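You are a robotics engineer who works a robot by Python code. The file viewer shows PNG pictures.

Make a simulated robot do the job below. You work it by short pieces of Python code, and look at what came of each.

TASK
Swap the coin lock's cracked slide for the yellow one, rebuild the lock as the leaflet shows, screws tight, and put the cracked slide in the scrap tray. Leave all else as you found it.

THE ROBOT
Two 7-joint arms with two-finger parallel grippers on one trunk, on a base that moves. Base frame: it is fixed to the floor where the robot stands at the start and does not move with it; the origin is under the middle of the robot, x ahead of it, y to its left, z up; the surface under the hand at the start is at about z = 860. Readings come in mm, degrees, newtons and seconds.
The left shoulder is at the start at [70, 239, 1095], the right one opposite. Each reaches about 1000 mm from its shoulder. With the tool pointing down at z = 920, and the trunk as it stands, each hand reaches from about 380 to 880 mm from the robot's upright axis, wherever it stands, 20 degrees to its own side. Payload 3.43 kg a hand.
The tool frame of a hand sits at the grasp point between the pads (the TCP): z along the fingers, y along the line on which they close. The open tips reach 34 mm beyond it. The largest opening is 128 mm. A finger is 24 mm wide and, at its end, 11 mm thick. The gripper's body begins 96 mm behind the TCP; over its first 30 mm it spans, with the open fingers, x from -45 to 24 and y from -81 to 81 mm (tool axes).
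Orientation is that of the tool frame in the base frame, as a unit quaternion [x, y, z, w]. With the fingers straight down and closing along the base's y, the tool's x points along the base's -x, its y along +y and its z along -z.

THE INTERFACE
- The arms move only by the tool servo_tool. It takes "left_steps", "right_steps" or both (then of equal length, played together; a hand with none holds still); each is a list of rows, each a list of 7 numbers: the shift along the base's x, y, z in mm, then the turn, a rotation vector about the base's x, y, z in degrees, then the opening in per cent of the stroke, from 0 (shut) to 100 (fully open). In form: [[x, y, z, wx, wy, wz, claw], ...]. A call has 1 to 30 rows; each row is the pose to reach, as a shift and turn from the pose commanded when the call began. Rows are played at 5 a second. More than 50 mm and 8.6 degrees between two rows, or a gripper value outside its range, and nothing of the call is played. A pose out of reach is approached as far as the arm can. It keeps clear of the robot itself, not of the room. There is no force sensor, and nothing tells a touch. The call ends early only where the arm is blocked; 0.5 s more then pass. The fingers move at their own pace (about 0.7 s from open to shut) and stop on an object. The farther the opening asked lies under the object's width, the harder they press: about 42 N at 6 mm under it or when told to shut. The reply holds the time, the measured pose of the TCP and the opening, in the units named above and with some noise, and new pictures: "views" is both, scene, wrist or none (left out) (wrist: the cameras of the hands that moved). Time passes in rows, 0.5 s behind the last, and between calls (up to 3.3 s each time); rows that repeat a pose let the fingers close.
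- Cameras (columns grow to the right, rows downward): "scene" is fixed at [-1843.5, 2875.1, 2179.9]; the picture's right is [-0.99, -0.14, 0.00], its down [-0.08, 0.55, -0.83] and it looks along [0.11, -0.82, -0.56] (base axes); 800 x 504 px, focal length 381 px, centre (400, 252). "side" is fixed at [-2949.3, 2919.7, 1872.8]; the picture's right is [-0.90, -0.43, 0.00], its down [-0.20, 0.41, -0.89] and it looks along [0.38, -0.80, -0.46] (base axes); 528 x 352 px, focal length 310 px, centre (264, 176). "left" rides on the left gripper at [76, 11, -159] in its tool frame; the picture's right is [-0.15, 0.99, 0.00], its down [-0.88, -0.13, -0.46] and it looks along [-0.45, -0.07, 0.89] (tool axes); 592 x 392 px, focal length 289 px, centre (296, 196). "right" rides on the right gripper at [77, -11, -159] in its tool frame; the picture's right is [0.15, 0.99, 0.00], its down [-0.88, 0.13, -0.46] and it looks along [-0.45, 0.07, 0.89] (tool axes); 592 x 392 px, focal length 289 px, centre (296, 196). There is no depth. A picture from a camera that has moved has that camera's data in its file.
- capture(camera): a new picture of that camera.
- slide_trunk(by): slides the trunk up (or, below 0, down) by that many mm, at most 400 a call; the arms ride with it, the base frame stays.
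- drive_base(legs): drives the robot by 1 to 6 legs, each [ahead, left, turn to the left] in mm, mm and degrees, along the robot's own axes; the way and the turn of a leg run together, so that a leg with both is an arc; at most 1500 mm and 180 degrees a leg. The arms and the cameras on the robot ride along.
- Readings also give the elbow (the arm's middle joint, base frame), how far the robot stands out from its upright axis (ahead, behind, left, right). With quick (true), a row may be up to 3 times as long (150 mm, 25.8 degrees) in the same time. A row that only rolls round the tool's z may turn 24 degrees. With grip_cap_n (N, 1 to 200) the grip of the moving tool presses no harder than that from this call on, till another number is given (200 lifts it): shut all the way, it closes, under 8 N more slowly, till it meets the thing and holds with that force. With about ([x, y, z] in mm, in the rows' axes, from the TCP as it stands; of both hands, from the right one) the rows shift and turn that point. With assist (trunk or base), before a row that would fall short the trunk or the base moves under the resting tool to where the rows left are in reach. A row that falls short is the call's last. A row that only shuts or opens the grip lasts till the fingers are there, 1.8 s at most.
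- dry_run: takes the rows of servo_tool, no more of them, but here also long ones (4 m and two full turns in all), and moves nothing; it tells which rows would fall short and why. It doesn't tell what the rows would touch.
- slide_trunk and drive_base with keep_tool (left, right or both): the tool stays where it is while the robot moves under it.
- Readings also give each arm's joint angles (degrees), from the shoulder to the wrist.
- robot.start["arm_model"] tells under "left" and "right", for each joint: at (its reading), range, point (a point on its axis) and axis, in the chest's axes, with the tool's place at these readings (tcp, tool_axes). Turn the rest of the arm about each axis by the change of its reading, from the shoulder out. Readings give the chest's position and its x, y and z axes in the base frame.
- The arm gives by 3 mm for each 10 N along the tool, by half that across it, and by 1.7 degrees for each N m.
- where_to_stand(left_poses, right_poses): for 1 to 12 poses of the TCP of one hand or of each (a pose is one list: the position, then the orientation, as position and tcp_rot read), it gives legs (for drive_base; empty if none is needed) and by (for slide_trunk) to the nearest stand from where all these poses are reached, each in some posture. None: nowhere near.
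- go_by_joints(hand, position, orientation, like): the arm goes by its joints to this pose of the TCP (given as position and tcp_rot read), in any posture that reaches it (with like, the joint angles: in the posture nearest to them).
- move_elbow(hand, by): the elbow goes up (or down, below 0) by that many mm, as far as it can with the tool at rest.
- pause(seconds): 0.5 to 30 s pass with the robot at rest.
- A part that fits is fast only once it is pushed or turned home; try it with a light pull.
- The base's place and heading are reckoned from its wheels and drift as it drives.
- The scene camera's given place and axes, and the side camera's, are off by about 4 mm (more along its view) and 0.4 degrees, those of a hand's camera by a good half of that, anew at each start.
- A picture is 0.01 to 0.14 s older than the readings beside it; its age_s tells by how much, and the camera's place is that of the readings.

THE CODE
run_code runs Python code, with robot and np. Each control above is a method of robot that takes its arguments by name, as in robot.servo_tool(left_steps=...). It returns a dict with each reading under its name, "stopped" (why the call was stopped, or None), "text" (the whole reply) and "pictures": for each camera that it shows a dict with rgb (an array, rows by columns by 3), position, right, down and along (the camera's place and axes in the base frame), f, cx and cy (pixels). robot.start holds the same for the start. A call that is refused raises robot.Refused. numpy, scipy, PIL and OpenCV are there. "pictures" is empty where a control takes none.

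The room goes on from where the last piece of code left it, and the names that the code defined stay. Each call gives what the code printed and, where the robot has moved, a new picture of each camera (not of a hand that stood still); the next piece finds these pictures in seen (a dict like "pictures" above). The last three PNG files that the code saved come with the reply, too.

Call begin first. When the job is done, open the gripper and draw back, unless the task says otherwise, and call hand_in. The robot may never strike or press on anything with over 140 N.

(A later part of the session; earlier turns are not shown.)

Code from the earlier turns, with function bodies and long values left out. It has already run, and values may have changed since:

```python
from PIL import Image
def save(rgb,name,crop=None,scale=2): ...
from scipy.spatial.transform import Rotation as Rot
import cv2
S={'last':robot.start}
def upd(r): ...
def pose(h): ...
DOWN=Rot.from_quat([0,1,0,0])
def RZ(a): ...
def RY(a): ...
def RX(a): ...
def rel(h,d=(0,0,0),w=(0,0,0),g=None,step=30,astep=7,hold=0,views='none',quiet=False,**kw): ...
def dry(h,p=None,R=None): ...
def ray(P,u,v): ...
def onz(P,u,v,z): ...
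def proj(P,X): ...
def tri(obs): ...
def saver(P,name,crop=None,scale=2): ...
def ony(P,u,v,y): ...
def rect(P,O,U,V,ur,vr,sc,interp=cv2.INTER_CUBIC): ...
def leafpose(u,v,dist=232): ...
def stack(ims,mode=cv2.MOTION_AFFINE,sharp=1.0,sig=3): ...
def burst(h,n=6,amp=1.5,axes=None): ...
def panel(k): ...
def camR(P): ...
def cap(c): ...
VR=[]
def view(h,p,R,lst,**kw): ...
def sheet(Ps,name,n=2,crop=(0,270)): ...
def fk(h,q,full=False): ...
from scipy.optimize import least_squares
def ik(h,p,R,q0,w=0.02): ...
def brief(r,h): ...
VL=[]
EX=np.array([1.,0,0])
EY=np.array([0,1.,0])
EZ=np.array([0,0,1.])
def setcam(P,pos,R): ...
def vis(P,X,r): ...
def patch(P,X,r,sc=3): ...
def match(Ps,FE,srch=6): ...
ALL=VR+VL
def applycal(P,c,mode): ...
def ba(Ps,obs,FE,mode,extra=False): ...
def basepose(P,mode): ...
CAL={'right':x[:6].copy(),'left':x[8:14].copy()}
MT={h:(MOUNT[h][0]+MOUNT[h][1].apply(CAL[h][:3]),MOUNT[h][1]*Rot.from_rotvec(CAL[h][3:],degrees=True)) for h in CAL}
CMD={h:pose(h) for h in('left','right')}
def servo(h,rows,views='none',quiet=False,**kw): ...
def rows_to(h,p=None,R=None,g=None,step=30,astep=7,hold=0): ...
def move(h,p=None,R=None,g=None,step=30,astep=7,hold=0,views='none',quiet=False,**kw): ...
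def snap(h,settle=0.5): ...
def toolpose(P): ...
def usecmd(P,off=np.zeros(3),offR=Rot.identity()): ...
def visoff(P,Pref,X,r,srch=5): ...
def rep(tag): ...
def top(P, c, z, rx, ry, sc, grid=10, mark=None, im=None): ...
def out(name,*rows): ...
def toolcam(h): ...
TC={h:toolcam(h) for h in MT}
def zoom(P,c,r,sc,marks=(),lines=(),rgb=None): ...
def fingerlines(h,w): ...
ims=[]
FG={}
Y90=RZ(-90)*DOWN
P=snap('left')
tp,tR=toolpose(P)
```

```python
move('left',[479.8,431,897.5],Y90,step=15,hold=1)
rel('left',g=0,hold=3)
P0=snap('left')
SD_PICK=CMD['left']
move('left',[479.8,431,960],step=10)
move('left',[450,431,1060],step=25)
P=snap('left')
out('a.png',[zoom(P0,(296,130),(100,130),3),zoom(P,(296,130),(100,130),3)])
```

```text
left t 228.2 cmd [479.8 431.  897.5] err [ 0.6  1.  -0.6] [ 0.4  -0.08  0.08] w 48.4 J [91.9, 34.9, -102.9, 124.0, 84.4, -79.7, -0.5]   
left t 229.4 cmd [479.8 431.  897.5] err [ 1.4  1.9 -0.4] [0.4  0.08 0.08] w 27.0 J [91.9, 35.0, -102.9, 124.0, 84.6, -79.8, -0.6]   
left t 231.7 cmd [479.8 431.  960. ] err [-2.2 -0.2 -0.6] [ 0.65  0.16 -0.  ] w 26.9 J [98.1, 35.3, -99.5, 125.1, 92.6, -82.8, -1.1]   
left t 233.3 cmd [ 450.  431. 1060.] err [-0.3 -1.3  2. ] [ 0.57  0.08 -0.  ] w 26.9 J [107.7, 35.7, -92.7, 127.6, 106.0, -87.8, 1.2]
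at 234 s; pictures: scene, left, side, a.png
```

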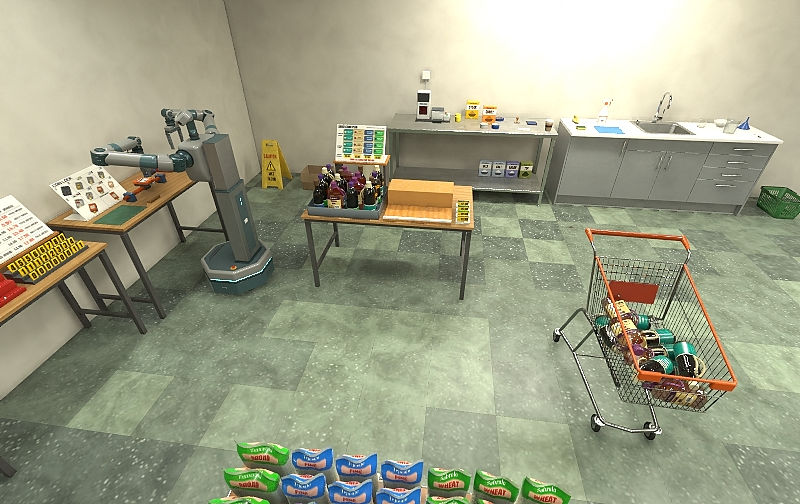

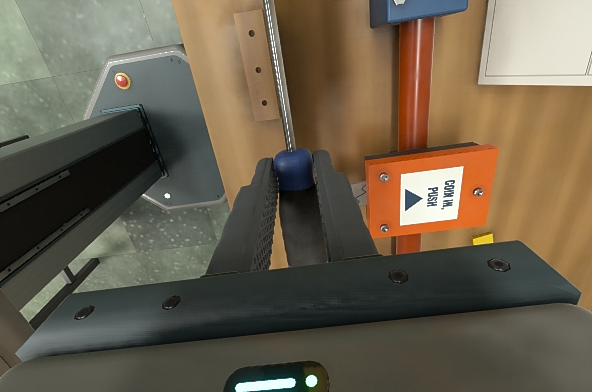

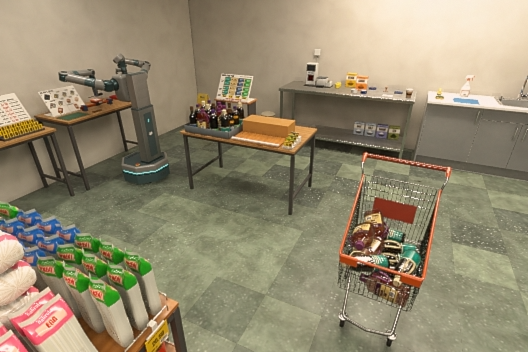

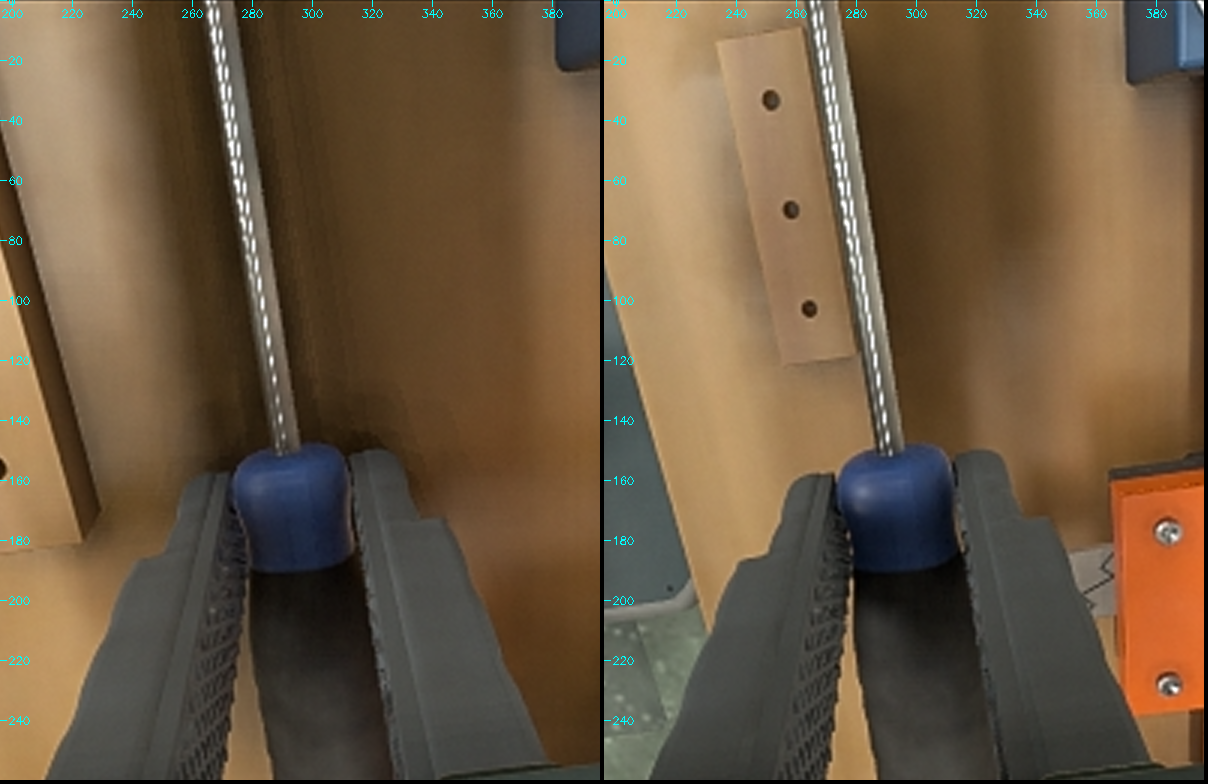

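```python
def resync(h): CMD[h]=pose(h)
r=upd(robot.slide_trunk(by=70));resync('left');resync('right');print(r['chest position'])
RH=RX(-87)*Y90
move('left',[450,380,1120],RX(-45)*Y90,astep=6)
move('left',[450,370,1090],RH,astep=6)
# right camera looks from the -y side
Rv=RX(35)*RZ(90)*DOWN
dry('right',[450,230,1150],Rv)
```

```text
[6.3, 300.9, 1265.0]
left t 238.4 cmd [ 450.  380. 1120.] err [ 0.1 -1.2  0.2] [-0.44 -0.15  0.06] w 26.9 J [88.4, 54.1, -82.4, 132.9, 103.4, -50.9, -14.3]   
left t 240.3 cmd [ 450.  370. 1090.] err [ 0.1 -0.4  0.4] [-0.42 -0.07  0.51] w 26.9 J [43.2, 57.2, -59.1, 126.7, 139.5, -29.1, -74.0]   
right hand would fall short: row 8 (row 8: joint 6, 7 at its end (1 is at the shoulder); short by 15.0 mm and 6.0 degrees; another posture of the arm reaches the last pose; with assist the robot looks for a place from which the rows are in reach)
at 240 s; pictures: scene, right, left, side
```

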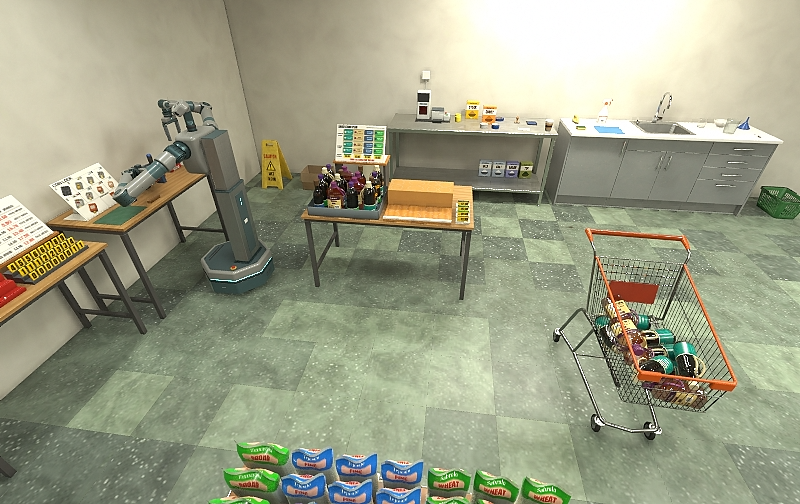

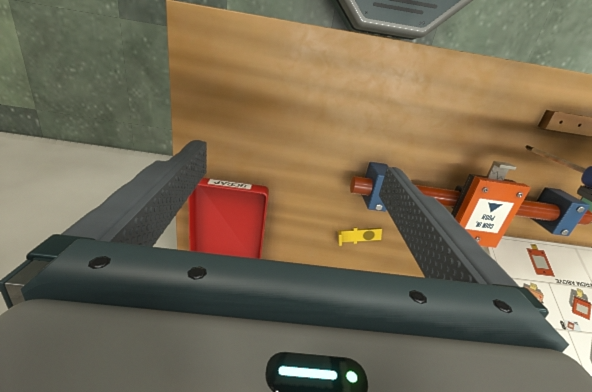

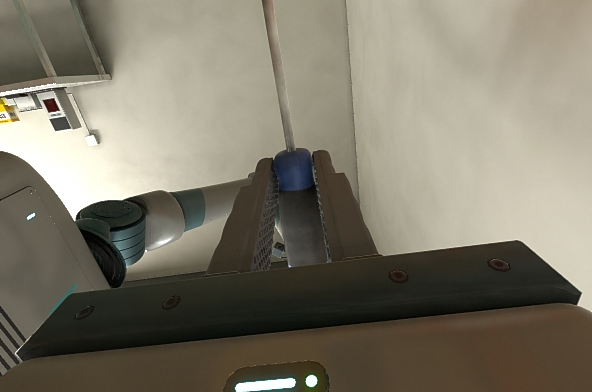

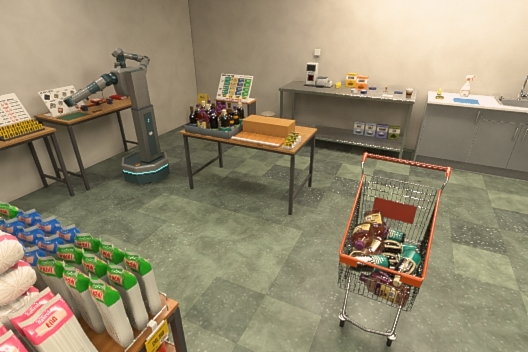

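```python
print(S['last']['left_elbow'])
move('right',[450,200,1240],DOWN,g=50)
move('right',[440,290,1235],RZ(60)*DOWN)
Pa=snap('right')
move('right',[410,346,1235],DOWN)
Pb=snap('right')
tp,tR=CMD['left']
pts=[tp+tR.apply(p) for p in [(120,0,31.5),(0,0,24),(-86,0,20)]];print(pts)
out('a.png',[zoom(P,(296,130),(100,130),3,marks=[proj(P,p) for p in pts]) for P in(Pa,Pb)])
```

```text
[258.0, 882.0, 1082.9]
right t 243.0 cmd [ 450.  200. 1240.] err [-1.8  2.1  1.7] [0.11 0.   0.11] w 64.3 J [114.3, 31.3, -82.2, 118.7, -62.0, 97.0, -89.4]   
right t 245.8 cmd [ 440.  290. 1235.] err [-2.   2.2 -1. ] [-0.16  0.04 -0.25] w 64.3 J [107.8, 17.6, -74.8, 113.9, -65.8, 101.2, -138.6]   
right t 248.6 cmd [ 410.  346. 1235.] err [-1.7  1.4  2.4] [-0.23  0.34 -0.23] w 64.3 J [117.0, 11.2, -83.5, 111.8, -60.8, 90.6, -77.5]   
[array([450.  , 344.82, 968.52]), array([ 450.  ,  346.03, 1088.74]), array([ 450.  ,  345.53, 1174.84])]
at 249 s; pictures: scene, right, side, a.png
```

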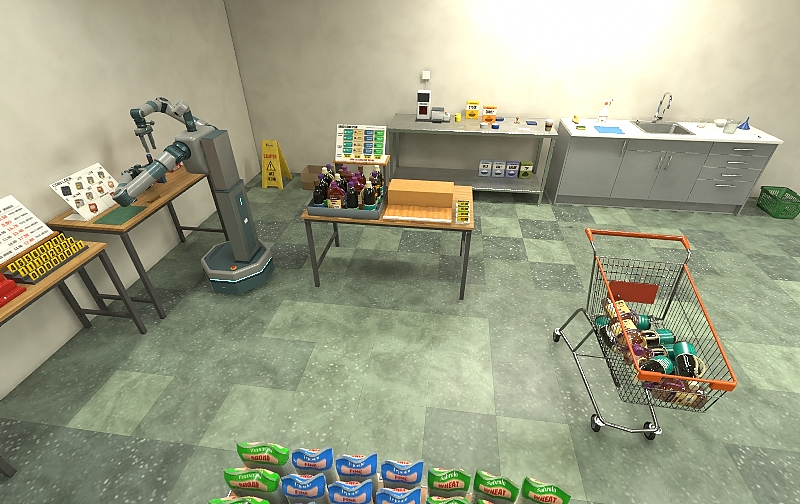

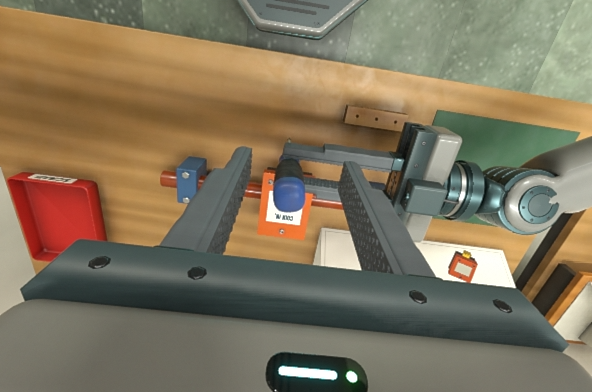

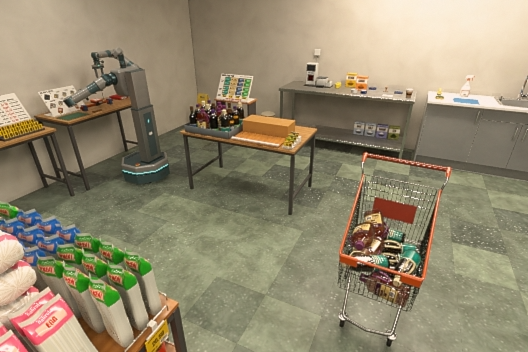

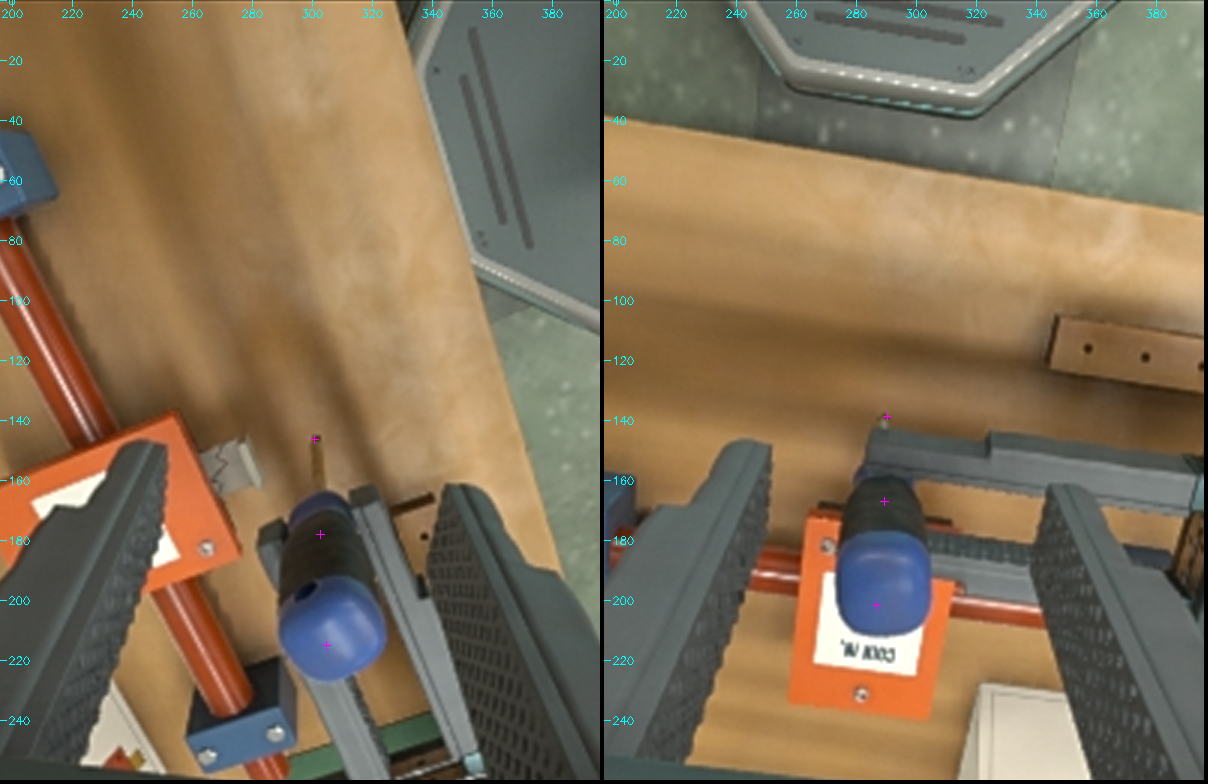

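```python
def shift(h,d,w=(0,0,0)):
    CMD[h]=(CMD[h][0]+np.array(d,float),Rot.from_rotvec(w,degrees=True)*CMD[h][1])
shift('right',[-1.8,1.9,1.0]);shift('left',[0,0,0],[-0.4,0,0.2])
move('right',[449,347,1225],RZ(60)*DOWN,g=42)
Pa=snap('right')
move('right',[449,347,1215],DOWN)
move('right',[449,347,1143],DOWN,step=15)
Pb=snap('right');Pc=snap('left')
def axisline(h,z0=-30,z1=180): return [(proj(TC[h],np.array([0,0,z0])),proj(TC[h],np.array([0,0,z1])))]
out('a.png',[zoom(P,(296,170),(80,100),3.3,lines=axisline('right')) for P in(Pa,Pb)]+[zoom(Pc,(296,170),(80,100),3.3)])
```

```text
right t 251.5 cmd [ 449.  347. 1225.] err [ 0.1 -1.7  0.7] [-0.21  0.14 -0.25] w 53.3 J [107.6, 10.6, -77.2, 107.5, -68.4, 99.5, -139.1]   
right t 254.3 cmd [ 449.  347. 1215.] err [ 1.9 -1.1 -0.7] [0.11 0.46 0.  ] w 53.3 J [113.1, 11.8, -85.1, 108.0, -65.3, 91.6, -82.2]   
right t 255.8 cmd [ 449.  347. 1143.] err [ 1.6  0.9 -0.2] [0.   0.46 0.11] w 53.3 J [108.0, 11.7, -90.0, 112.4, -72.1, 86.6, -79.7]
at 257 s; pictures: scene, right, side, a.png
```

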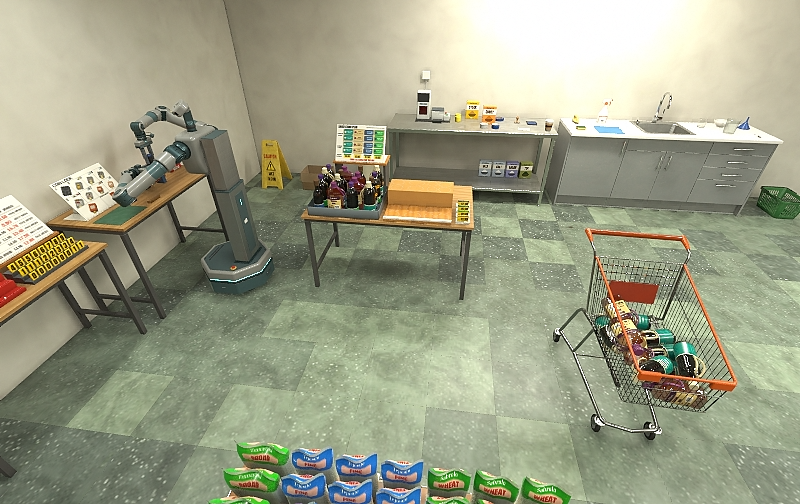

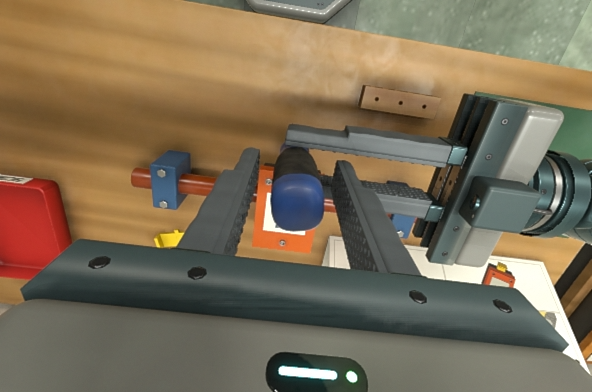

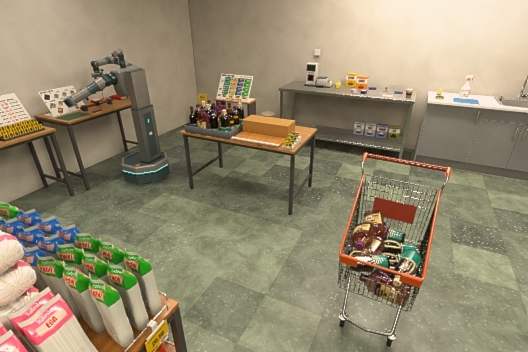

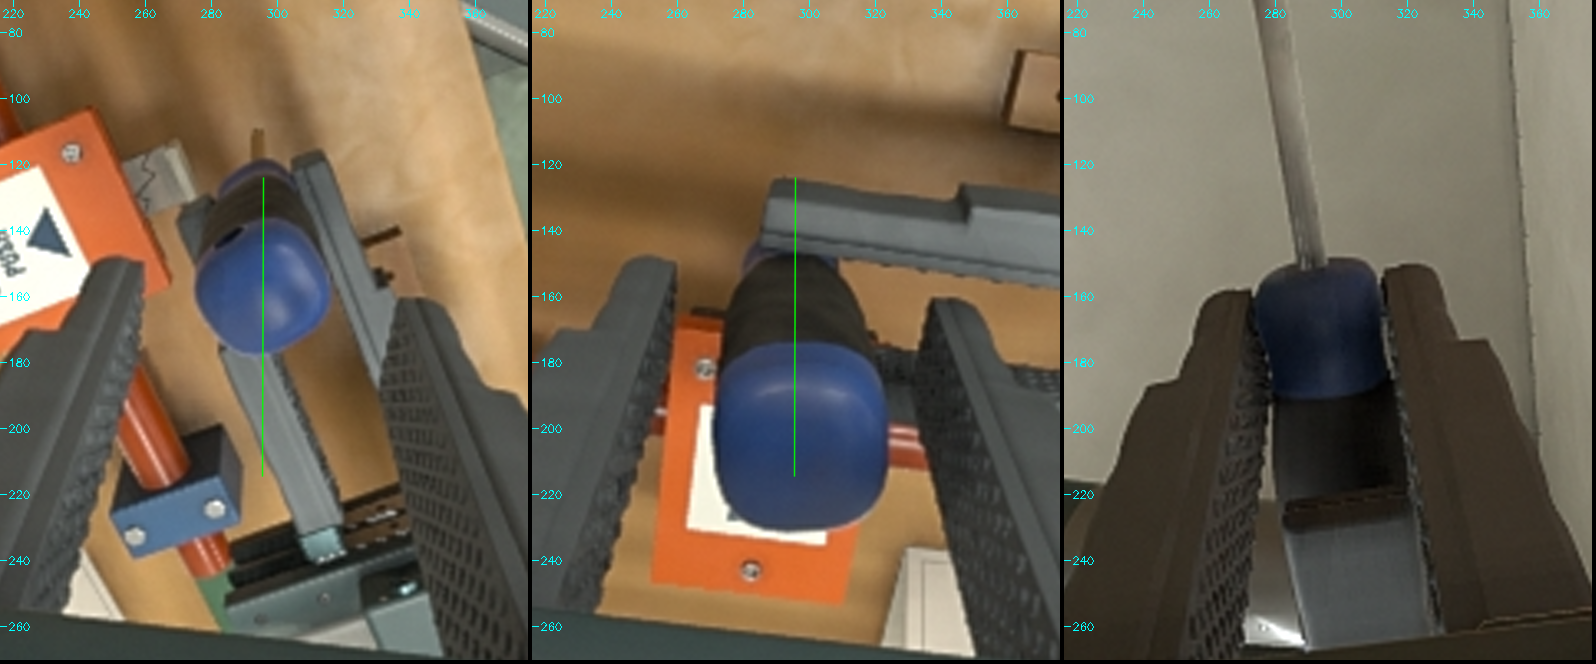

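```python
print([proj(TC['left'],np.array([-20,y,-10.])) for y in(-12,0,12)])
rel('right',[-1.2,0.6,0],quiet=True)
rel('right',g=0,hold=4)
P1=snap('left')
rel('left',g=45,hold=3)
HO=dict(left=CMD['left'],right=CMD['right'])
rel('left',[0,70,0],step=15)
P2=snap('left');P3=snap('right')
out('a.png',[zoom(P1,(296,170),(80,100),3.3),zoom(P2,(296,130),(80,130),3),zoom(P3,(296,170),(80,100),3.3,lines=axisline('right'))])
```

```text
[array([280.63, 228.06]), array([299.89, 225.59]), array([319.33, 223.1 ])]
right t 258.7 cmd [ 447.8  347.6 1143. ] err [ 2.  -0.5 -0.1] [-0.11  0.23 -0.34] w 28.3 J [108.1, 11.6, -90.0, 112.6, -72.2, 86.7, -79.1]   
left t 261.1 cmd [ 450.  370. 1090.] err [0.3 0.2 1. ] [-0.02 -0.06  0.09] w 57.6 J [43.6, 57.0, -59.3, 126.7, 139.2, -29.3, -73.5]   
left t 262.6 cmd [ 450.  440. 1090.] err [ 0.6  1.8 -0.2] [ 0.09 -0.07  0.2 ] w 57.6 J [33.7, 63.3, -47.0, 123.4, 147.4, -40.2, -81.1]
at 264 s; pictures: scene, right, left, side, a.png
```

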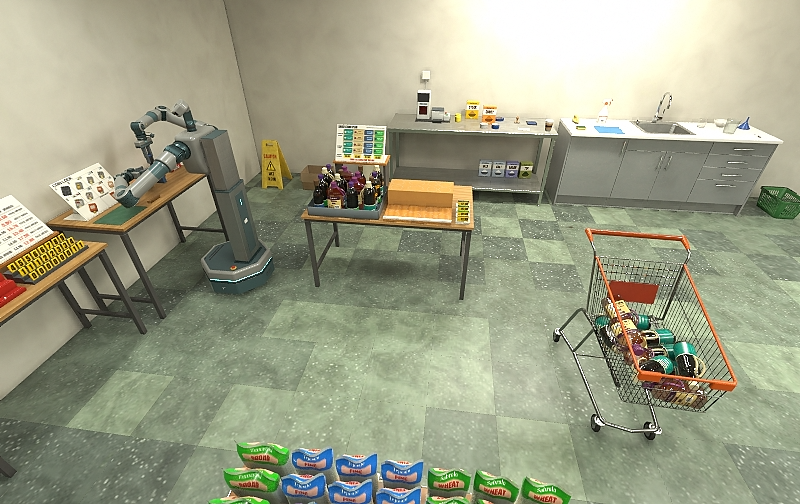

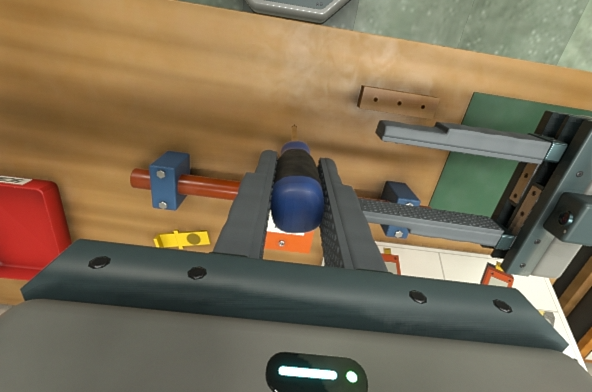

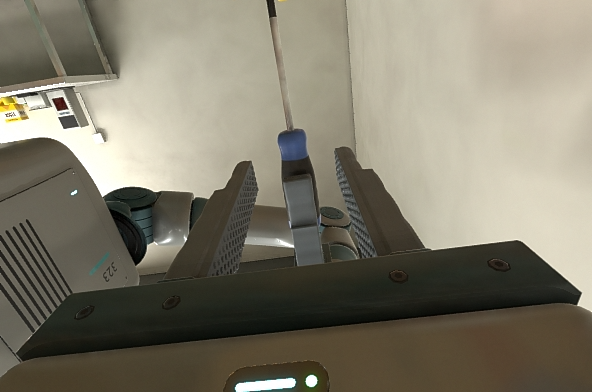

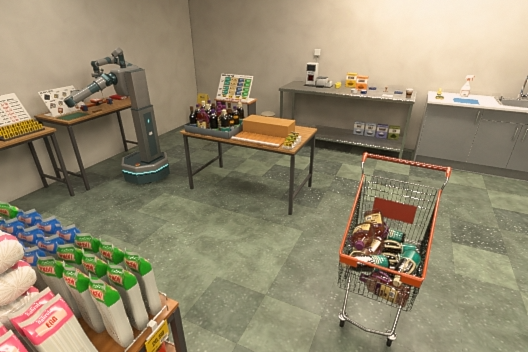

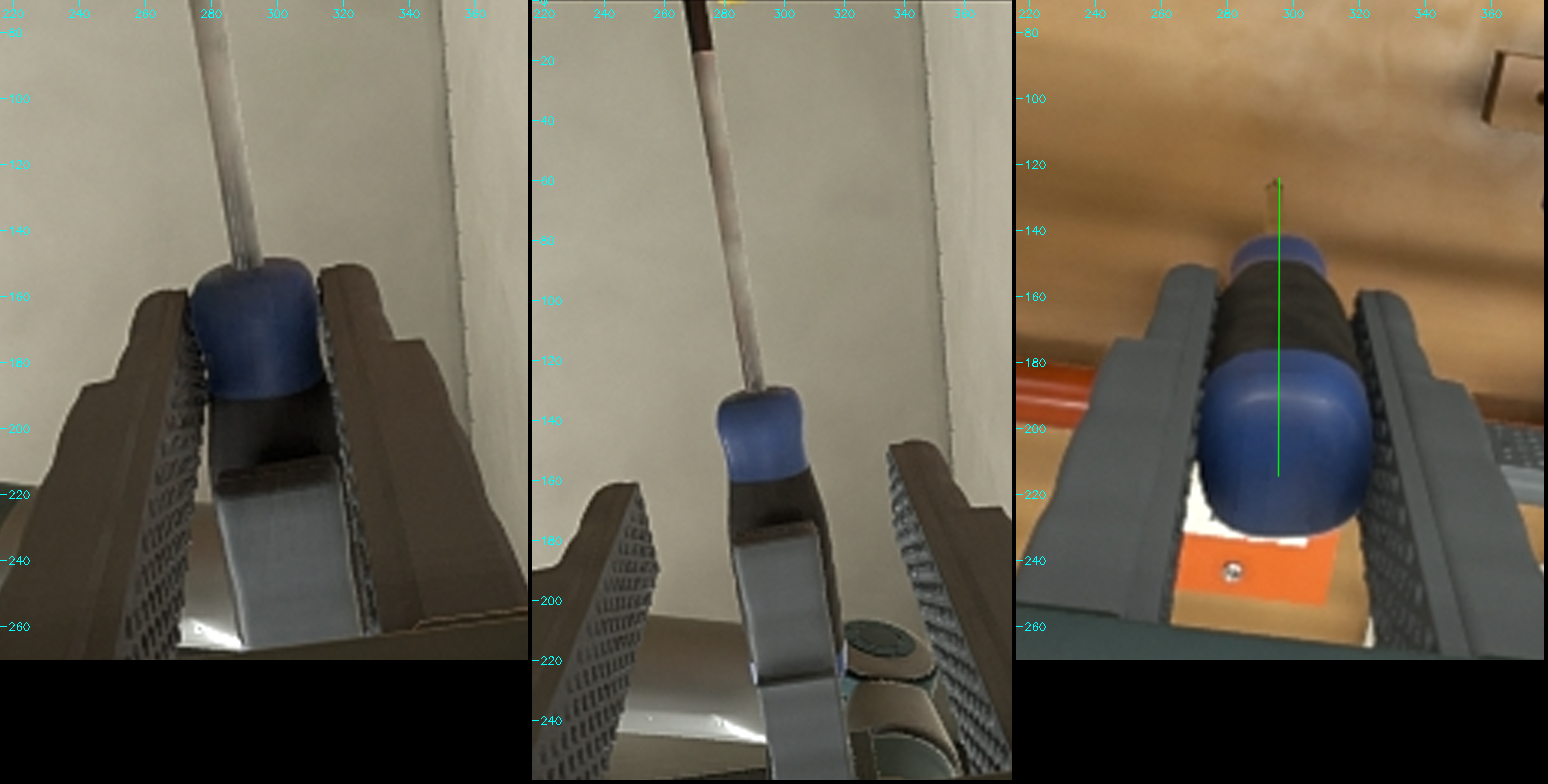

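```python
rel('left',g=100,hold=2,quiet=True)
move('right',[450,347,1220],DOWN)
move('right',[450,470,1220],DOWN)
TP=[]
for a in (45,0,-45,-90,-135,-180,-225):
    move('right',[450,470,1220],RZ(a)*DOWN,quiet=True,astep=8)
    P=snap('left');Q=snap('right',0);TP.append((a,P,Q))
ims=[]
for a,P,Q in TP:
    c=proj(P,np.array([450,470,1055.]));ims.append(zoom(P,np.round(c),(16,40),7))
print(c)
out('a.png',ims)
```

```text
right t 265.9 cmd [ 450.  347. 1220.] err [-0.2  0.4 -0.1] [ 0.23  0.23 -0.11] w 28.3 J [113.7, 11.9, -85.1, 107.7, -64.9, 91.5, -82.6]   
right t 267.5 cmd [ 450.  470. 1220.] err [ 0.  -1.2 -0.4] [ 0.23  0.11 -0.11] w 28.3 J [114.0, -4.3, -85.5, 91.4, -66.0, 91.4, -82.7]   
[281.94 144.4 ]
at 283 s; pictures: scene, right, left, side, a.png
```

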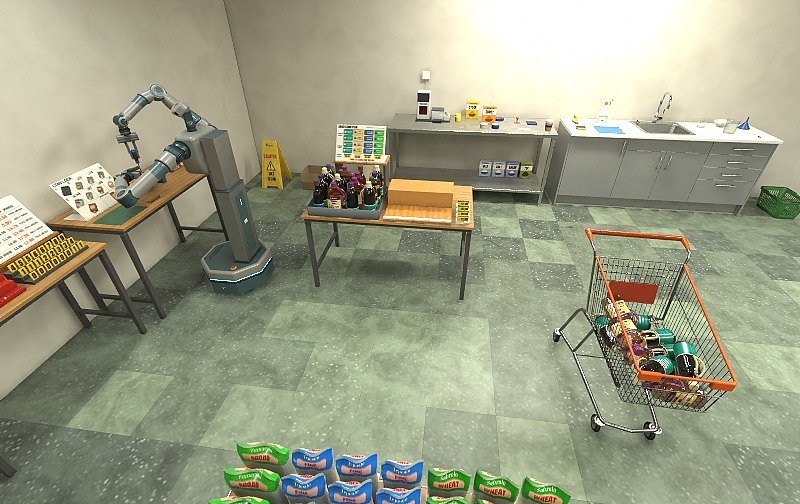

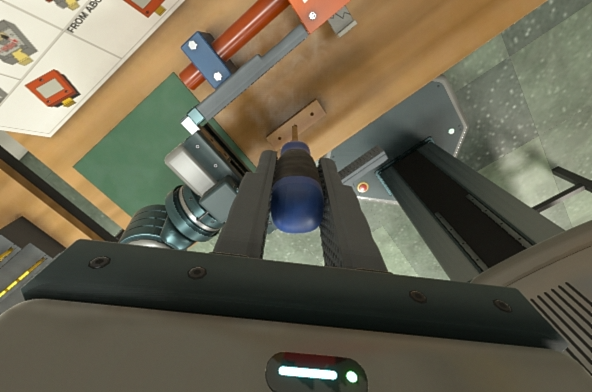

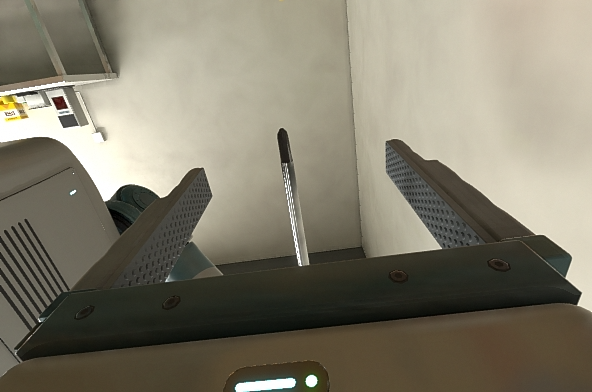

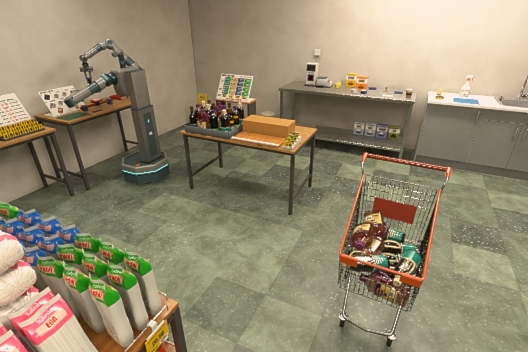

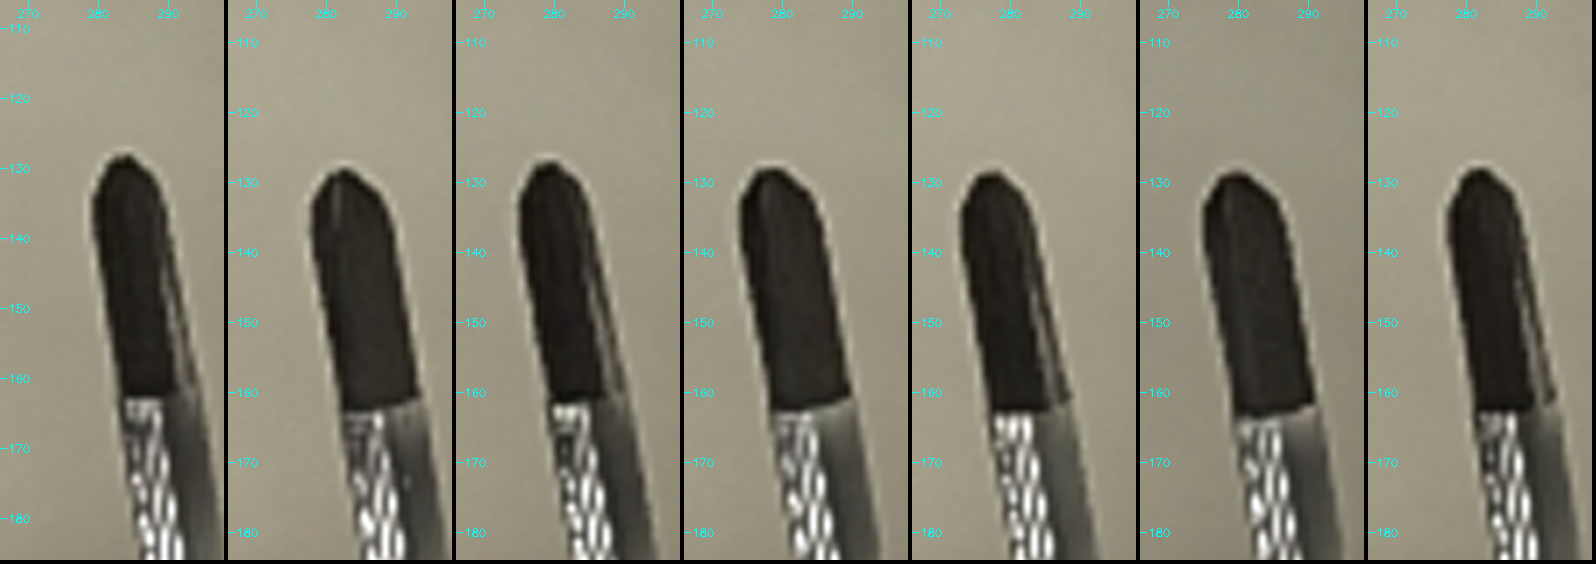

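```python
uv=[(283.6,128.2),(282.5,128.3),(279.0,127.2),(278.2,128.2),(277.0,128.8),(279.6,128.8),(281.8,128.2)]
for mode in('cmd','meas'):
    def f(x):
        r=[]
        for (a,P,Q),q in zip(TP,uv):
            p,R=(Q['cp'],Q['cR']) if mode=='cmd' else toolpose(Q)
            r+=list(proj(P,p+R.apply(x[:3])+[x[3],0,0])-q)
        return r
    s=least_squares(f,[0,0,175,0]);print(mode,s.x,np.array(s.fun))
Q=TP[3][2]
ims=[zoom(Q,(296,128),(14,18),14,marks=[proj(TC['right'],np.array([-0.9,-1.1,173]))]) for a,P,Q in TP[2:6]]
out('a.png',ims)
print([ (Q['tp']-Q['cp'],(Q['tR']*Q['cR'].inv()).as_rotvec(degrees=True)) for a,P,Q in TP])
```

```text
cmd [ -0.56  -1.48 172.61   0.72] [ 0.    0.69 -0.37 -1.23  0.57  0.39 -0.62 -0.05  0.49 -0.08 -0.22 -0.    0.15  0.26]
meas [ -0.97  -1.91 172.21   0.03] [-1.4   0.52  1.83  0.58 -0.08  0.96 -0.2   0.58 -1.12 -0.79  0.21 -1.11  0.76 -0.67]
[(array([ 0.8,  0.4, -0.8]), array([-0.03,  0.36, -0.44])), (array([1.7, 0.3, 0.5]), array([ 0.  ,  0.34, -0.11])), (array([ 1.3, -2. ,  0.4]), array([0.13, 0.32, 0.08])), (array([ 0.3, -0.3, -0.6]), array([ 0.16, -0.32, -0.16])), (array([ 0.1, -0.5, -0.5]), array([-0.17, -0.19,  0.18])), (array([-0.5, -0.8, -0.2]), array([-0.11,  0.  ,  0.  ])), (array([ 0.9, -0.5, -0.6]), array([-0.32,  0.13, -0.18]))]
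at 283 s; pictures: a.png
```

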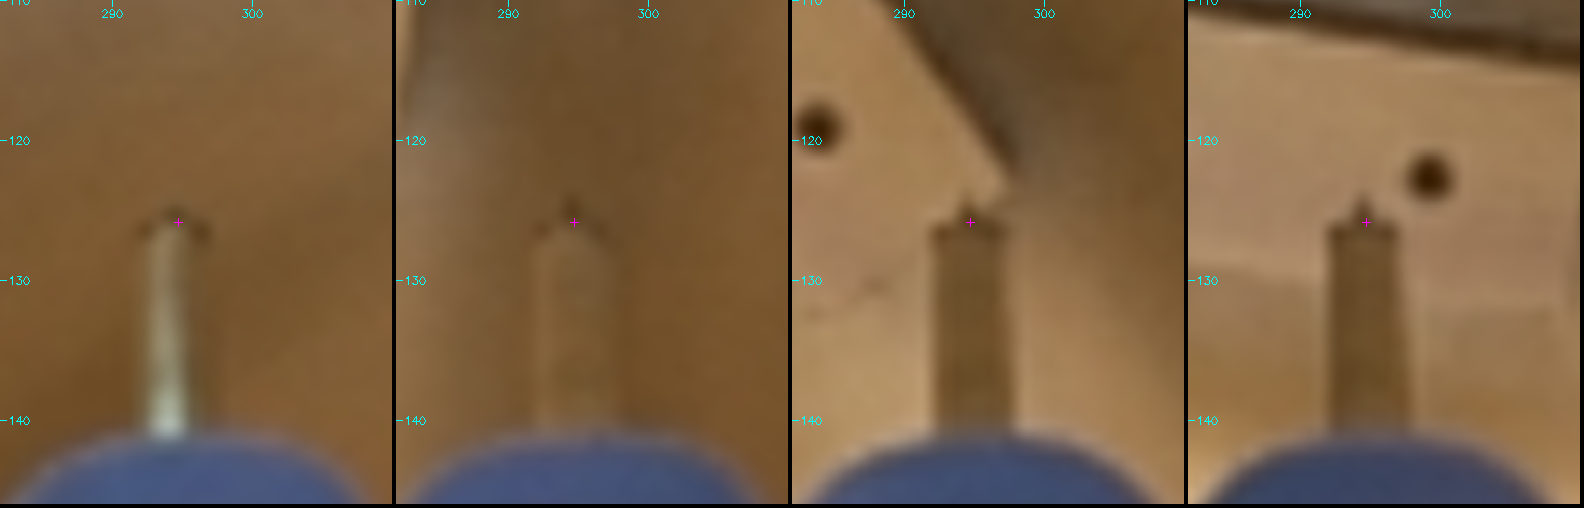

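```python
TIP=np.array([-0.7,-1.4,172.5])
YAW={'a':-225.}
def tiprows(tip,yaw,step=25,astep=8.4):
    p0,R0=CMD['right'];t0=p0+R0.apply(TIP);a0=YAW['a']
    tip=t0 if tip is None else np.array(tip,float)
    n=int(max(1,np.ceil(np.linalg.norm(tip-t0)/step),np.ceil(abs(yaw-a0)/astep)))
    return [(t0+(tip-t0)*(i+1)/n,a0+(yaw-a0)*(i+1)/n) for i in range(n)]
def tipplay(path,quiet=True,hold=0):
    r=None
    while path:
        a0=YAW['a'];k=0
        while k<len(path) and k<30-hold and abs(path[k][1]-a0)<175: k+=1
        seg,path=path[:k],path[k:]
        p0,R0=CMD['right'];rows=[]
        for t,a in seg:
            R=RZ(a)*DOWN
            rows.append(list(t-R.apply(TIP)-p0)+list((R*R0.inv()).as_rotvec(degrees=True))+[0])
        if not path: rows+= [rows[-1]]*hold
        r=servo('right',rows,quiet=quiet);YAW['a']=seg[-1][1]
        if r['stopped']: break
    return r
def tipto(tip=None,yaw=None,step=25,astep=8.4,quiet=True,hold=0):
    return tipplay(tiprows(tip,YAW['a'] if yaw is None else yaw,step,astep),quiet,hold)
def tipcmd(): return CMD['right'][0]+CMD['right'][1].apply(TIP)
def obs_pose(X,dist=150,elev=18,tilt=20,az=0):
    R=RZ(az)*RX(-(90-tilt))*Y90
    c=np.array(X,float)+dist*RZ(az).apply([0,np.cos(np.radians(elev)),np.sin(np.radians(elev))])
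    p=c-R.apply(MT['left'][0])+RZ(az).apply([MT['left'][0][1],0,0])
    return p,R
SCR={'A':np.array([530.3,382.3]),'B':np.array([530.3,322.0]),'C':np.array([624.7,352.0])}
tipto([450,347,1047],quiet=False)
tipto([530,350,1020],-180,quiet=False)
p,R=obs_pose([530.3,382.3,961],160,20,20);print(p)
move('left',[530,460,1090],R)
move('left',p,R,step=15)
tipto([530.3,382.3,975],-180,quiet=False)
print(S['last']['left_elbow'])
P=snap('left');Q=snap('right',0)
out('a.png',[zoom(P,np.round(proj(P,[530.3,382.3,968])),(30,35),10,marks=[proj(P,[530.3,382.3,z]) for z in(958,961,975)]),zoom(Q,(296,128),(20,22),16)])
```

```text
right t 285.0 cmd [ 449.51  345.52 1219.5 ] err [ 0.39 -0.82  1.6 ] [-0.32  0.13 -0.18] w 28.3 J [147.9, 2.3, -125.8, 107.9, -32.3, 58.2, 112.8]   
right t 286.8 cmd [ 530.7  348.6 1192.5] err [ 2.2 -1.3 -1. ] [-0.23 -0.34 -0.23] w 28.3 J [132.7, 5.3, -119.6, 96.4, -47.0, 67.5, 71.1]   
[ 530.3   356.69 1032.5 ]
left t 288.0 cmd [ 530.  460. 1090.] err [ 0.8 -0.6  1.6] [-0.01 -0.11  0.27] w 127.6 J [55.1, 60.5, -57.2, 113.2, 131.3, -50.6, -61.2]   
left t 290.2 cmd [ 530.3   356.69 1032.5 ] err [-1.6  -0.89  0.7 ] [ 0.1  -0.13  0.39] w 127.6 J [54.3, 49.3, -65.3, 114.3, 116.7, -39.9, -53.1]   
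right t 291.2 cmd [ 531.   380.9 1147.5] err [ 1.  -0.4  1.5] [-0.34 -0.23 -0.34] w 28.3 J [129.3, 0.4, -120.6, 95.3, -49.0, 63.4, 74.3]   
[325.8, 844.8, 1095.6]
at 292 s; pictures: scene, right, left, side, a.png
```

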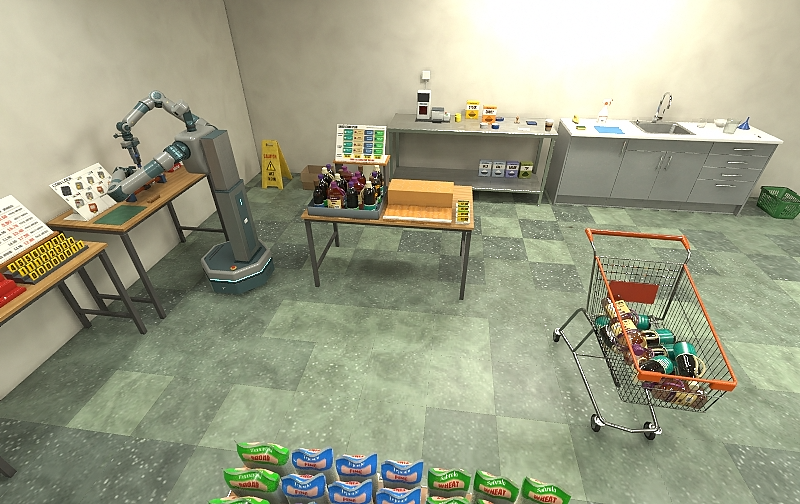

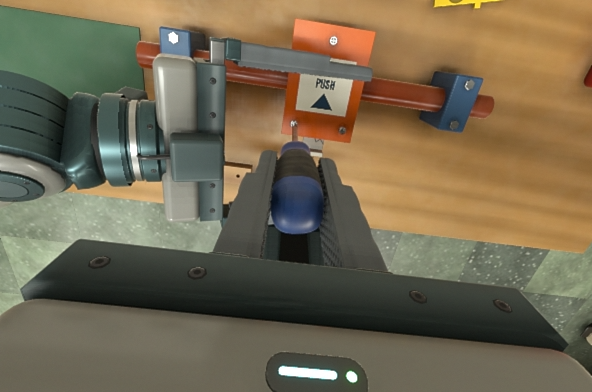

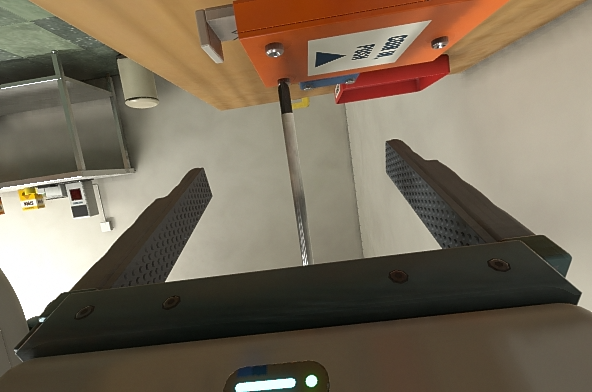

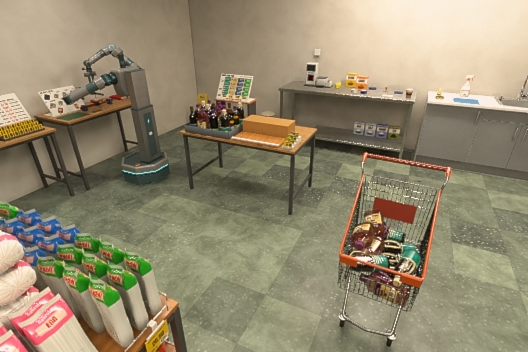

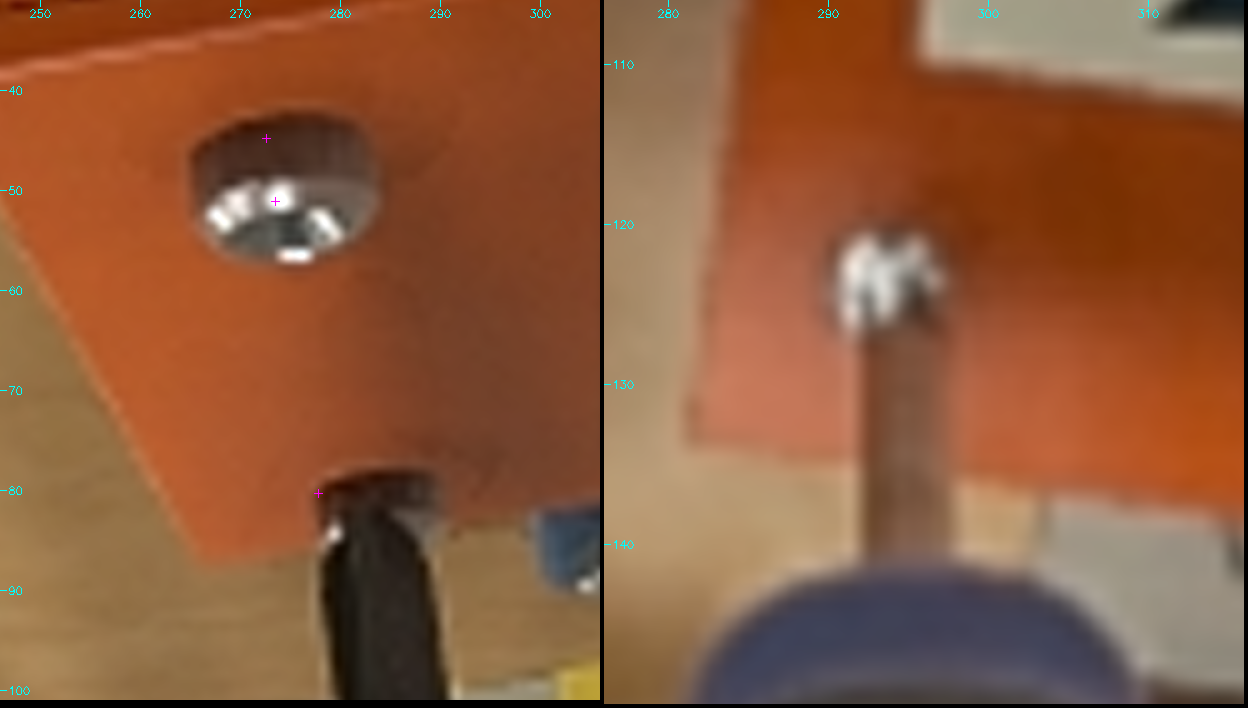

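```python
def side(P,X,rx,z0,z1,sc,U=EX,vl=True,grid=2):
    O=np.array([X[0],X[1],0.]);im=rect(P,O,-U,EZ,(-rx,rx),(z0,z1),sc).copy()   # seen from +y: +x to the left
    for z in np.arange(np.ceil(z0/grid)*grid,z1,grid):
        v=int(round((z1-z)*sc));cv2.line(im,(0,v),(8,v),(0,255,255),1);cv2.putText(im,'%d'%z,(10,v+4),0,0.36,(0,255,255),1)
    for d in np.arange(-np.floor(rx/grid)*grid,rx,grid):
        u=int(round((rx-d)*sc));cv2.line(im,(u,0),(u,8),(0,255,255),1);cv2.putText(im,'%d'%d,(u-6,20),0,0.36,(0,255,255),1)
    if vl:
        for v in range(25,im.shape[0],12): cv2.line(im,(int(rx*sc),v),(int(rx*sc),v+3),(0,255,0),1)
    return im
TIPV=np.array([-0.9,-1.4,172.5])
def tipvis(Q):
    p,R=toolpose(Q);return p+R.apply(TIPV)
def look(X,z=961,z0=952,z1=978,name='a.png',ret=False,U=EX):
    P=snap('left');Q=snap('right',0);t=tipvis(Q)
    ims=[side(P,X,11,z0,z1,20,U),top(Q,t,z,11,11,20,grid=2,mark=[t])]
    S['P'],S['Q']=P,Q
    print('tipcmd',tipcmd(),'tipvis',t,'yaw',YAW['a'])
    if ret: return ims
    out(name,ims)
tipto([528.5,383.5,966],-180,step=5)
look(SCR['A'])
```

```text
tipcmd [528.5 383.5 966. ] tipvis [530.35 383.73 966.84] yaw -180.0
at 293 s; pictures: scene, right, side, a.png
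```

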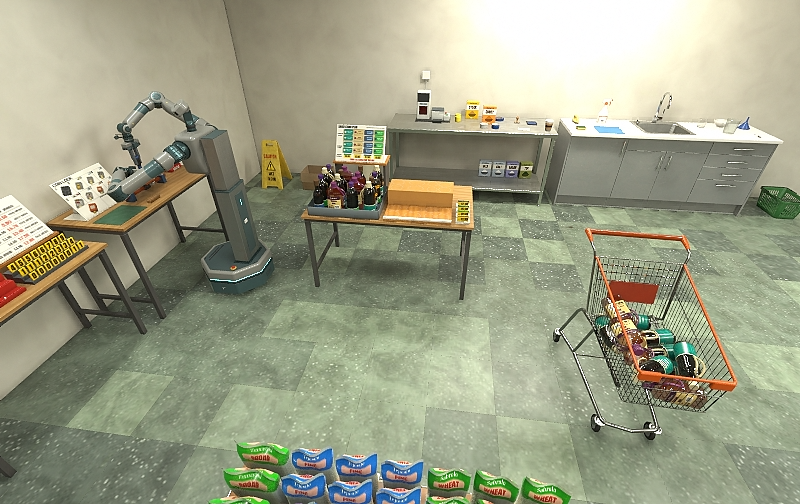

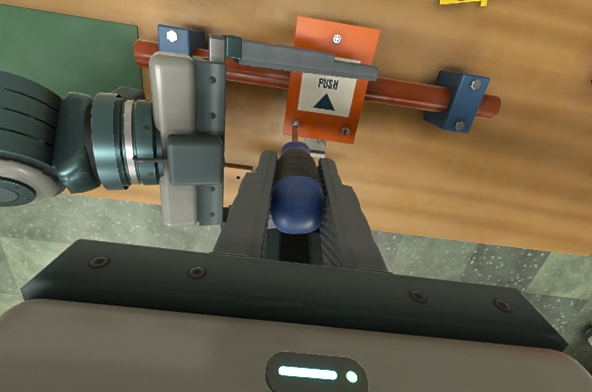

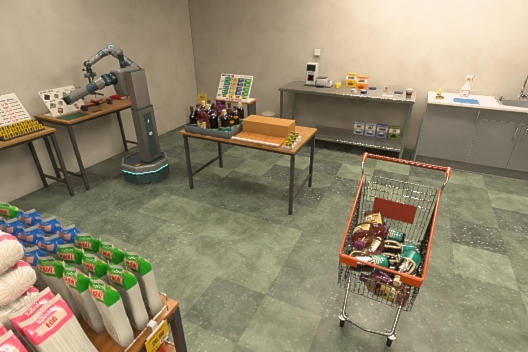

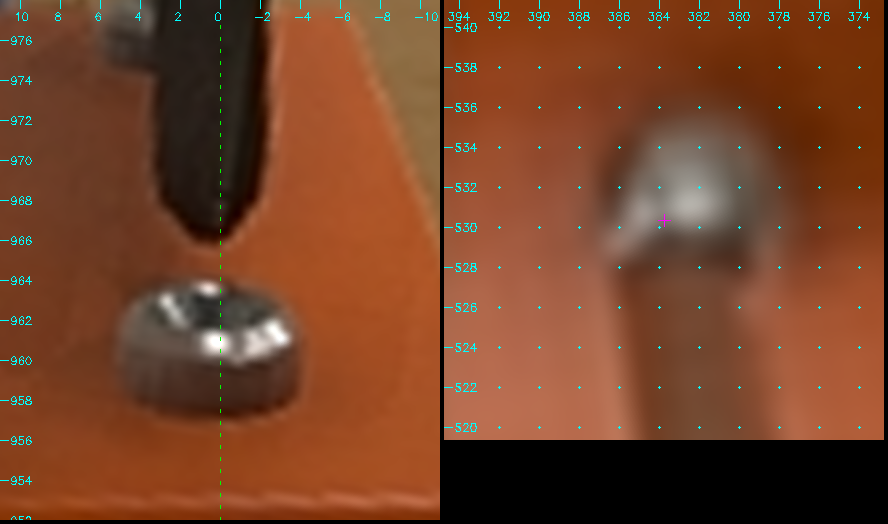

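```python
tipto([528.7,382.3,964],step=5)
a=look(SCR['A'],ret=True)
tipto([528.7,382.3,959],step=2.5)
b=look(SCR['A'],ret=True)
out('a.png',a,b)
```

```text
tipcmd [528.7 382.3 964. ] tipvis [529.52 380.8  963.92] yaw -180.0
tipcmd [528.7 382.3 959. ] tipvis [530.07 382.   961.44] yaw -180.0
at 296 s; pictures: scene, right, side, a.png
```

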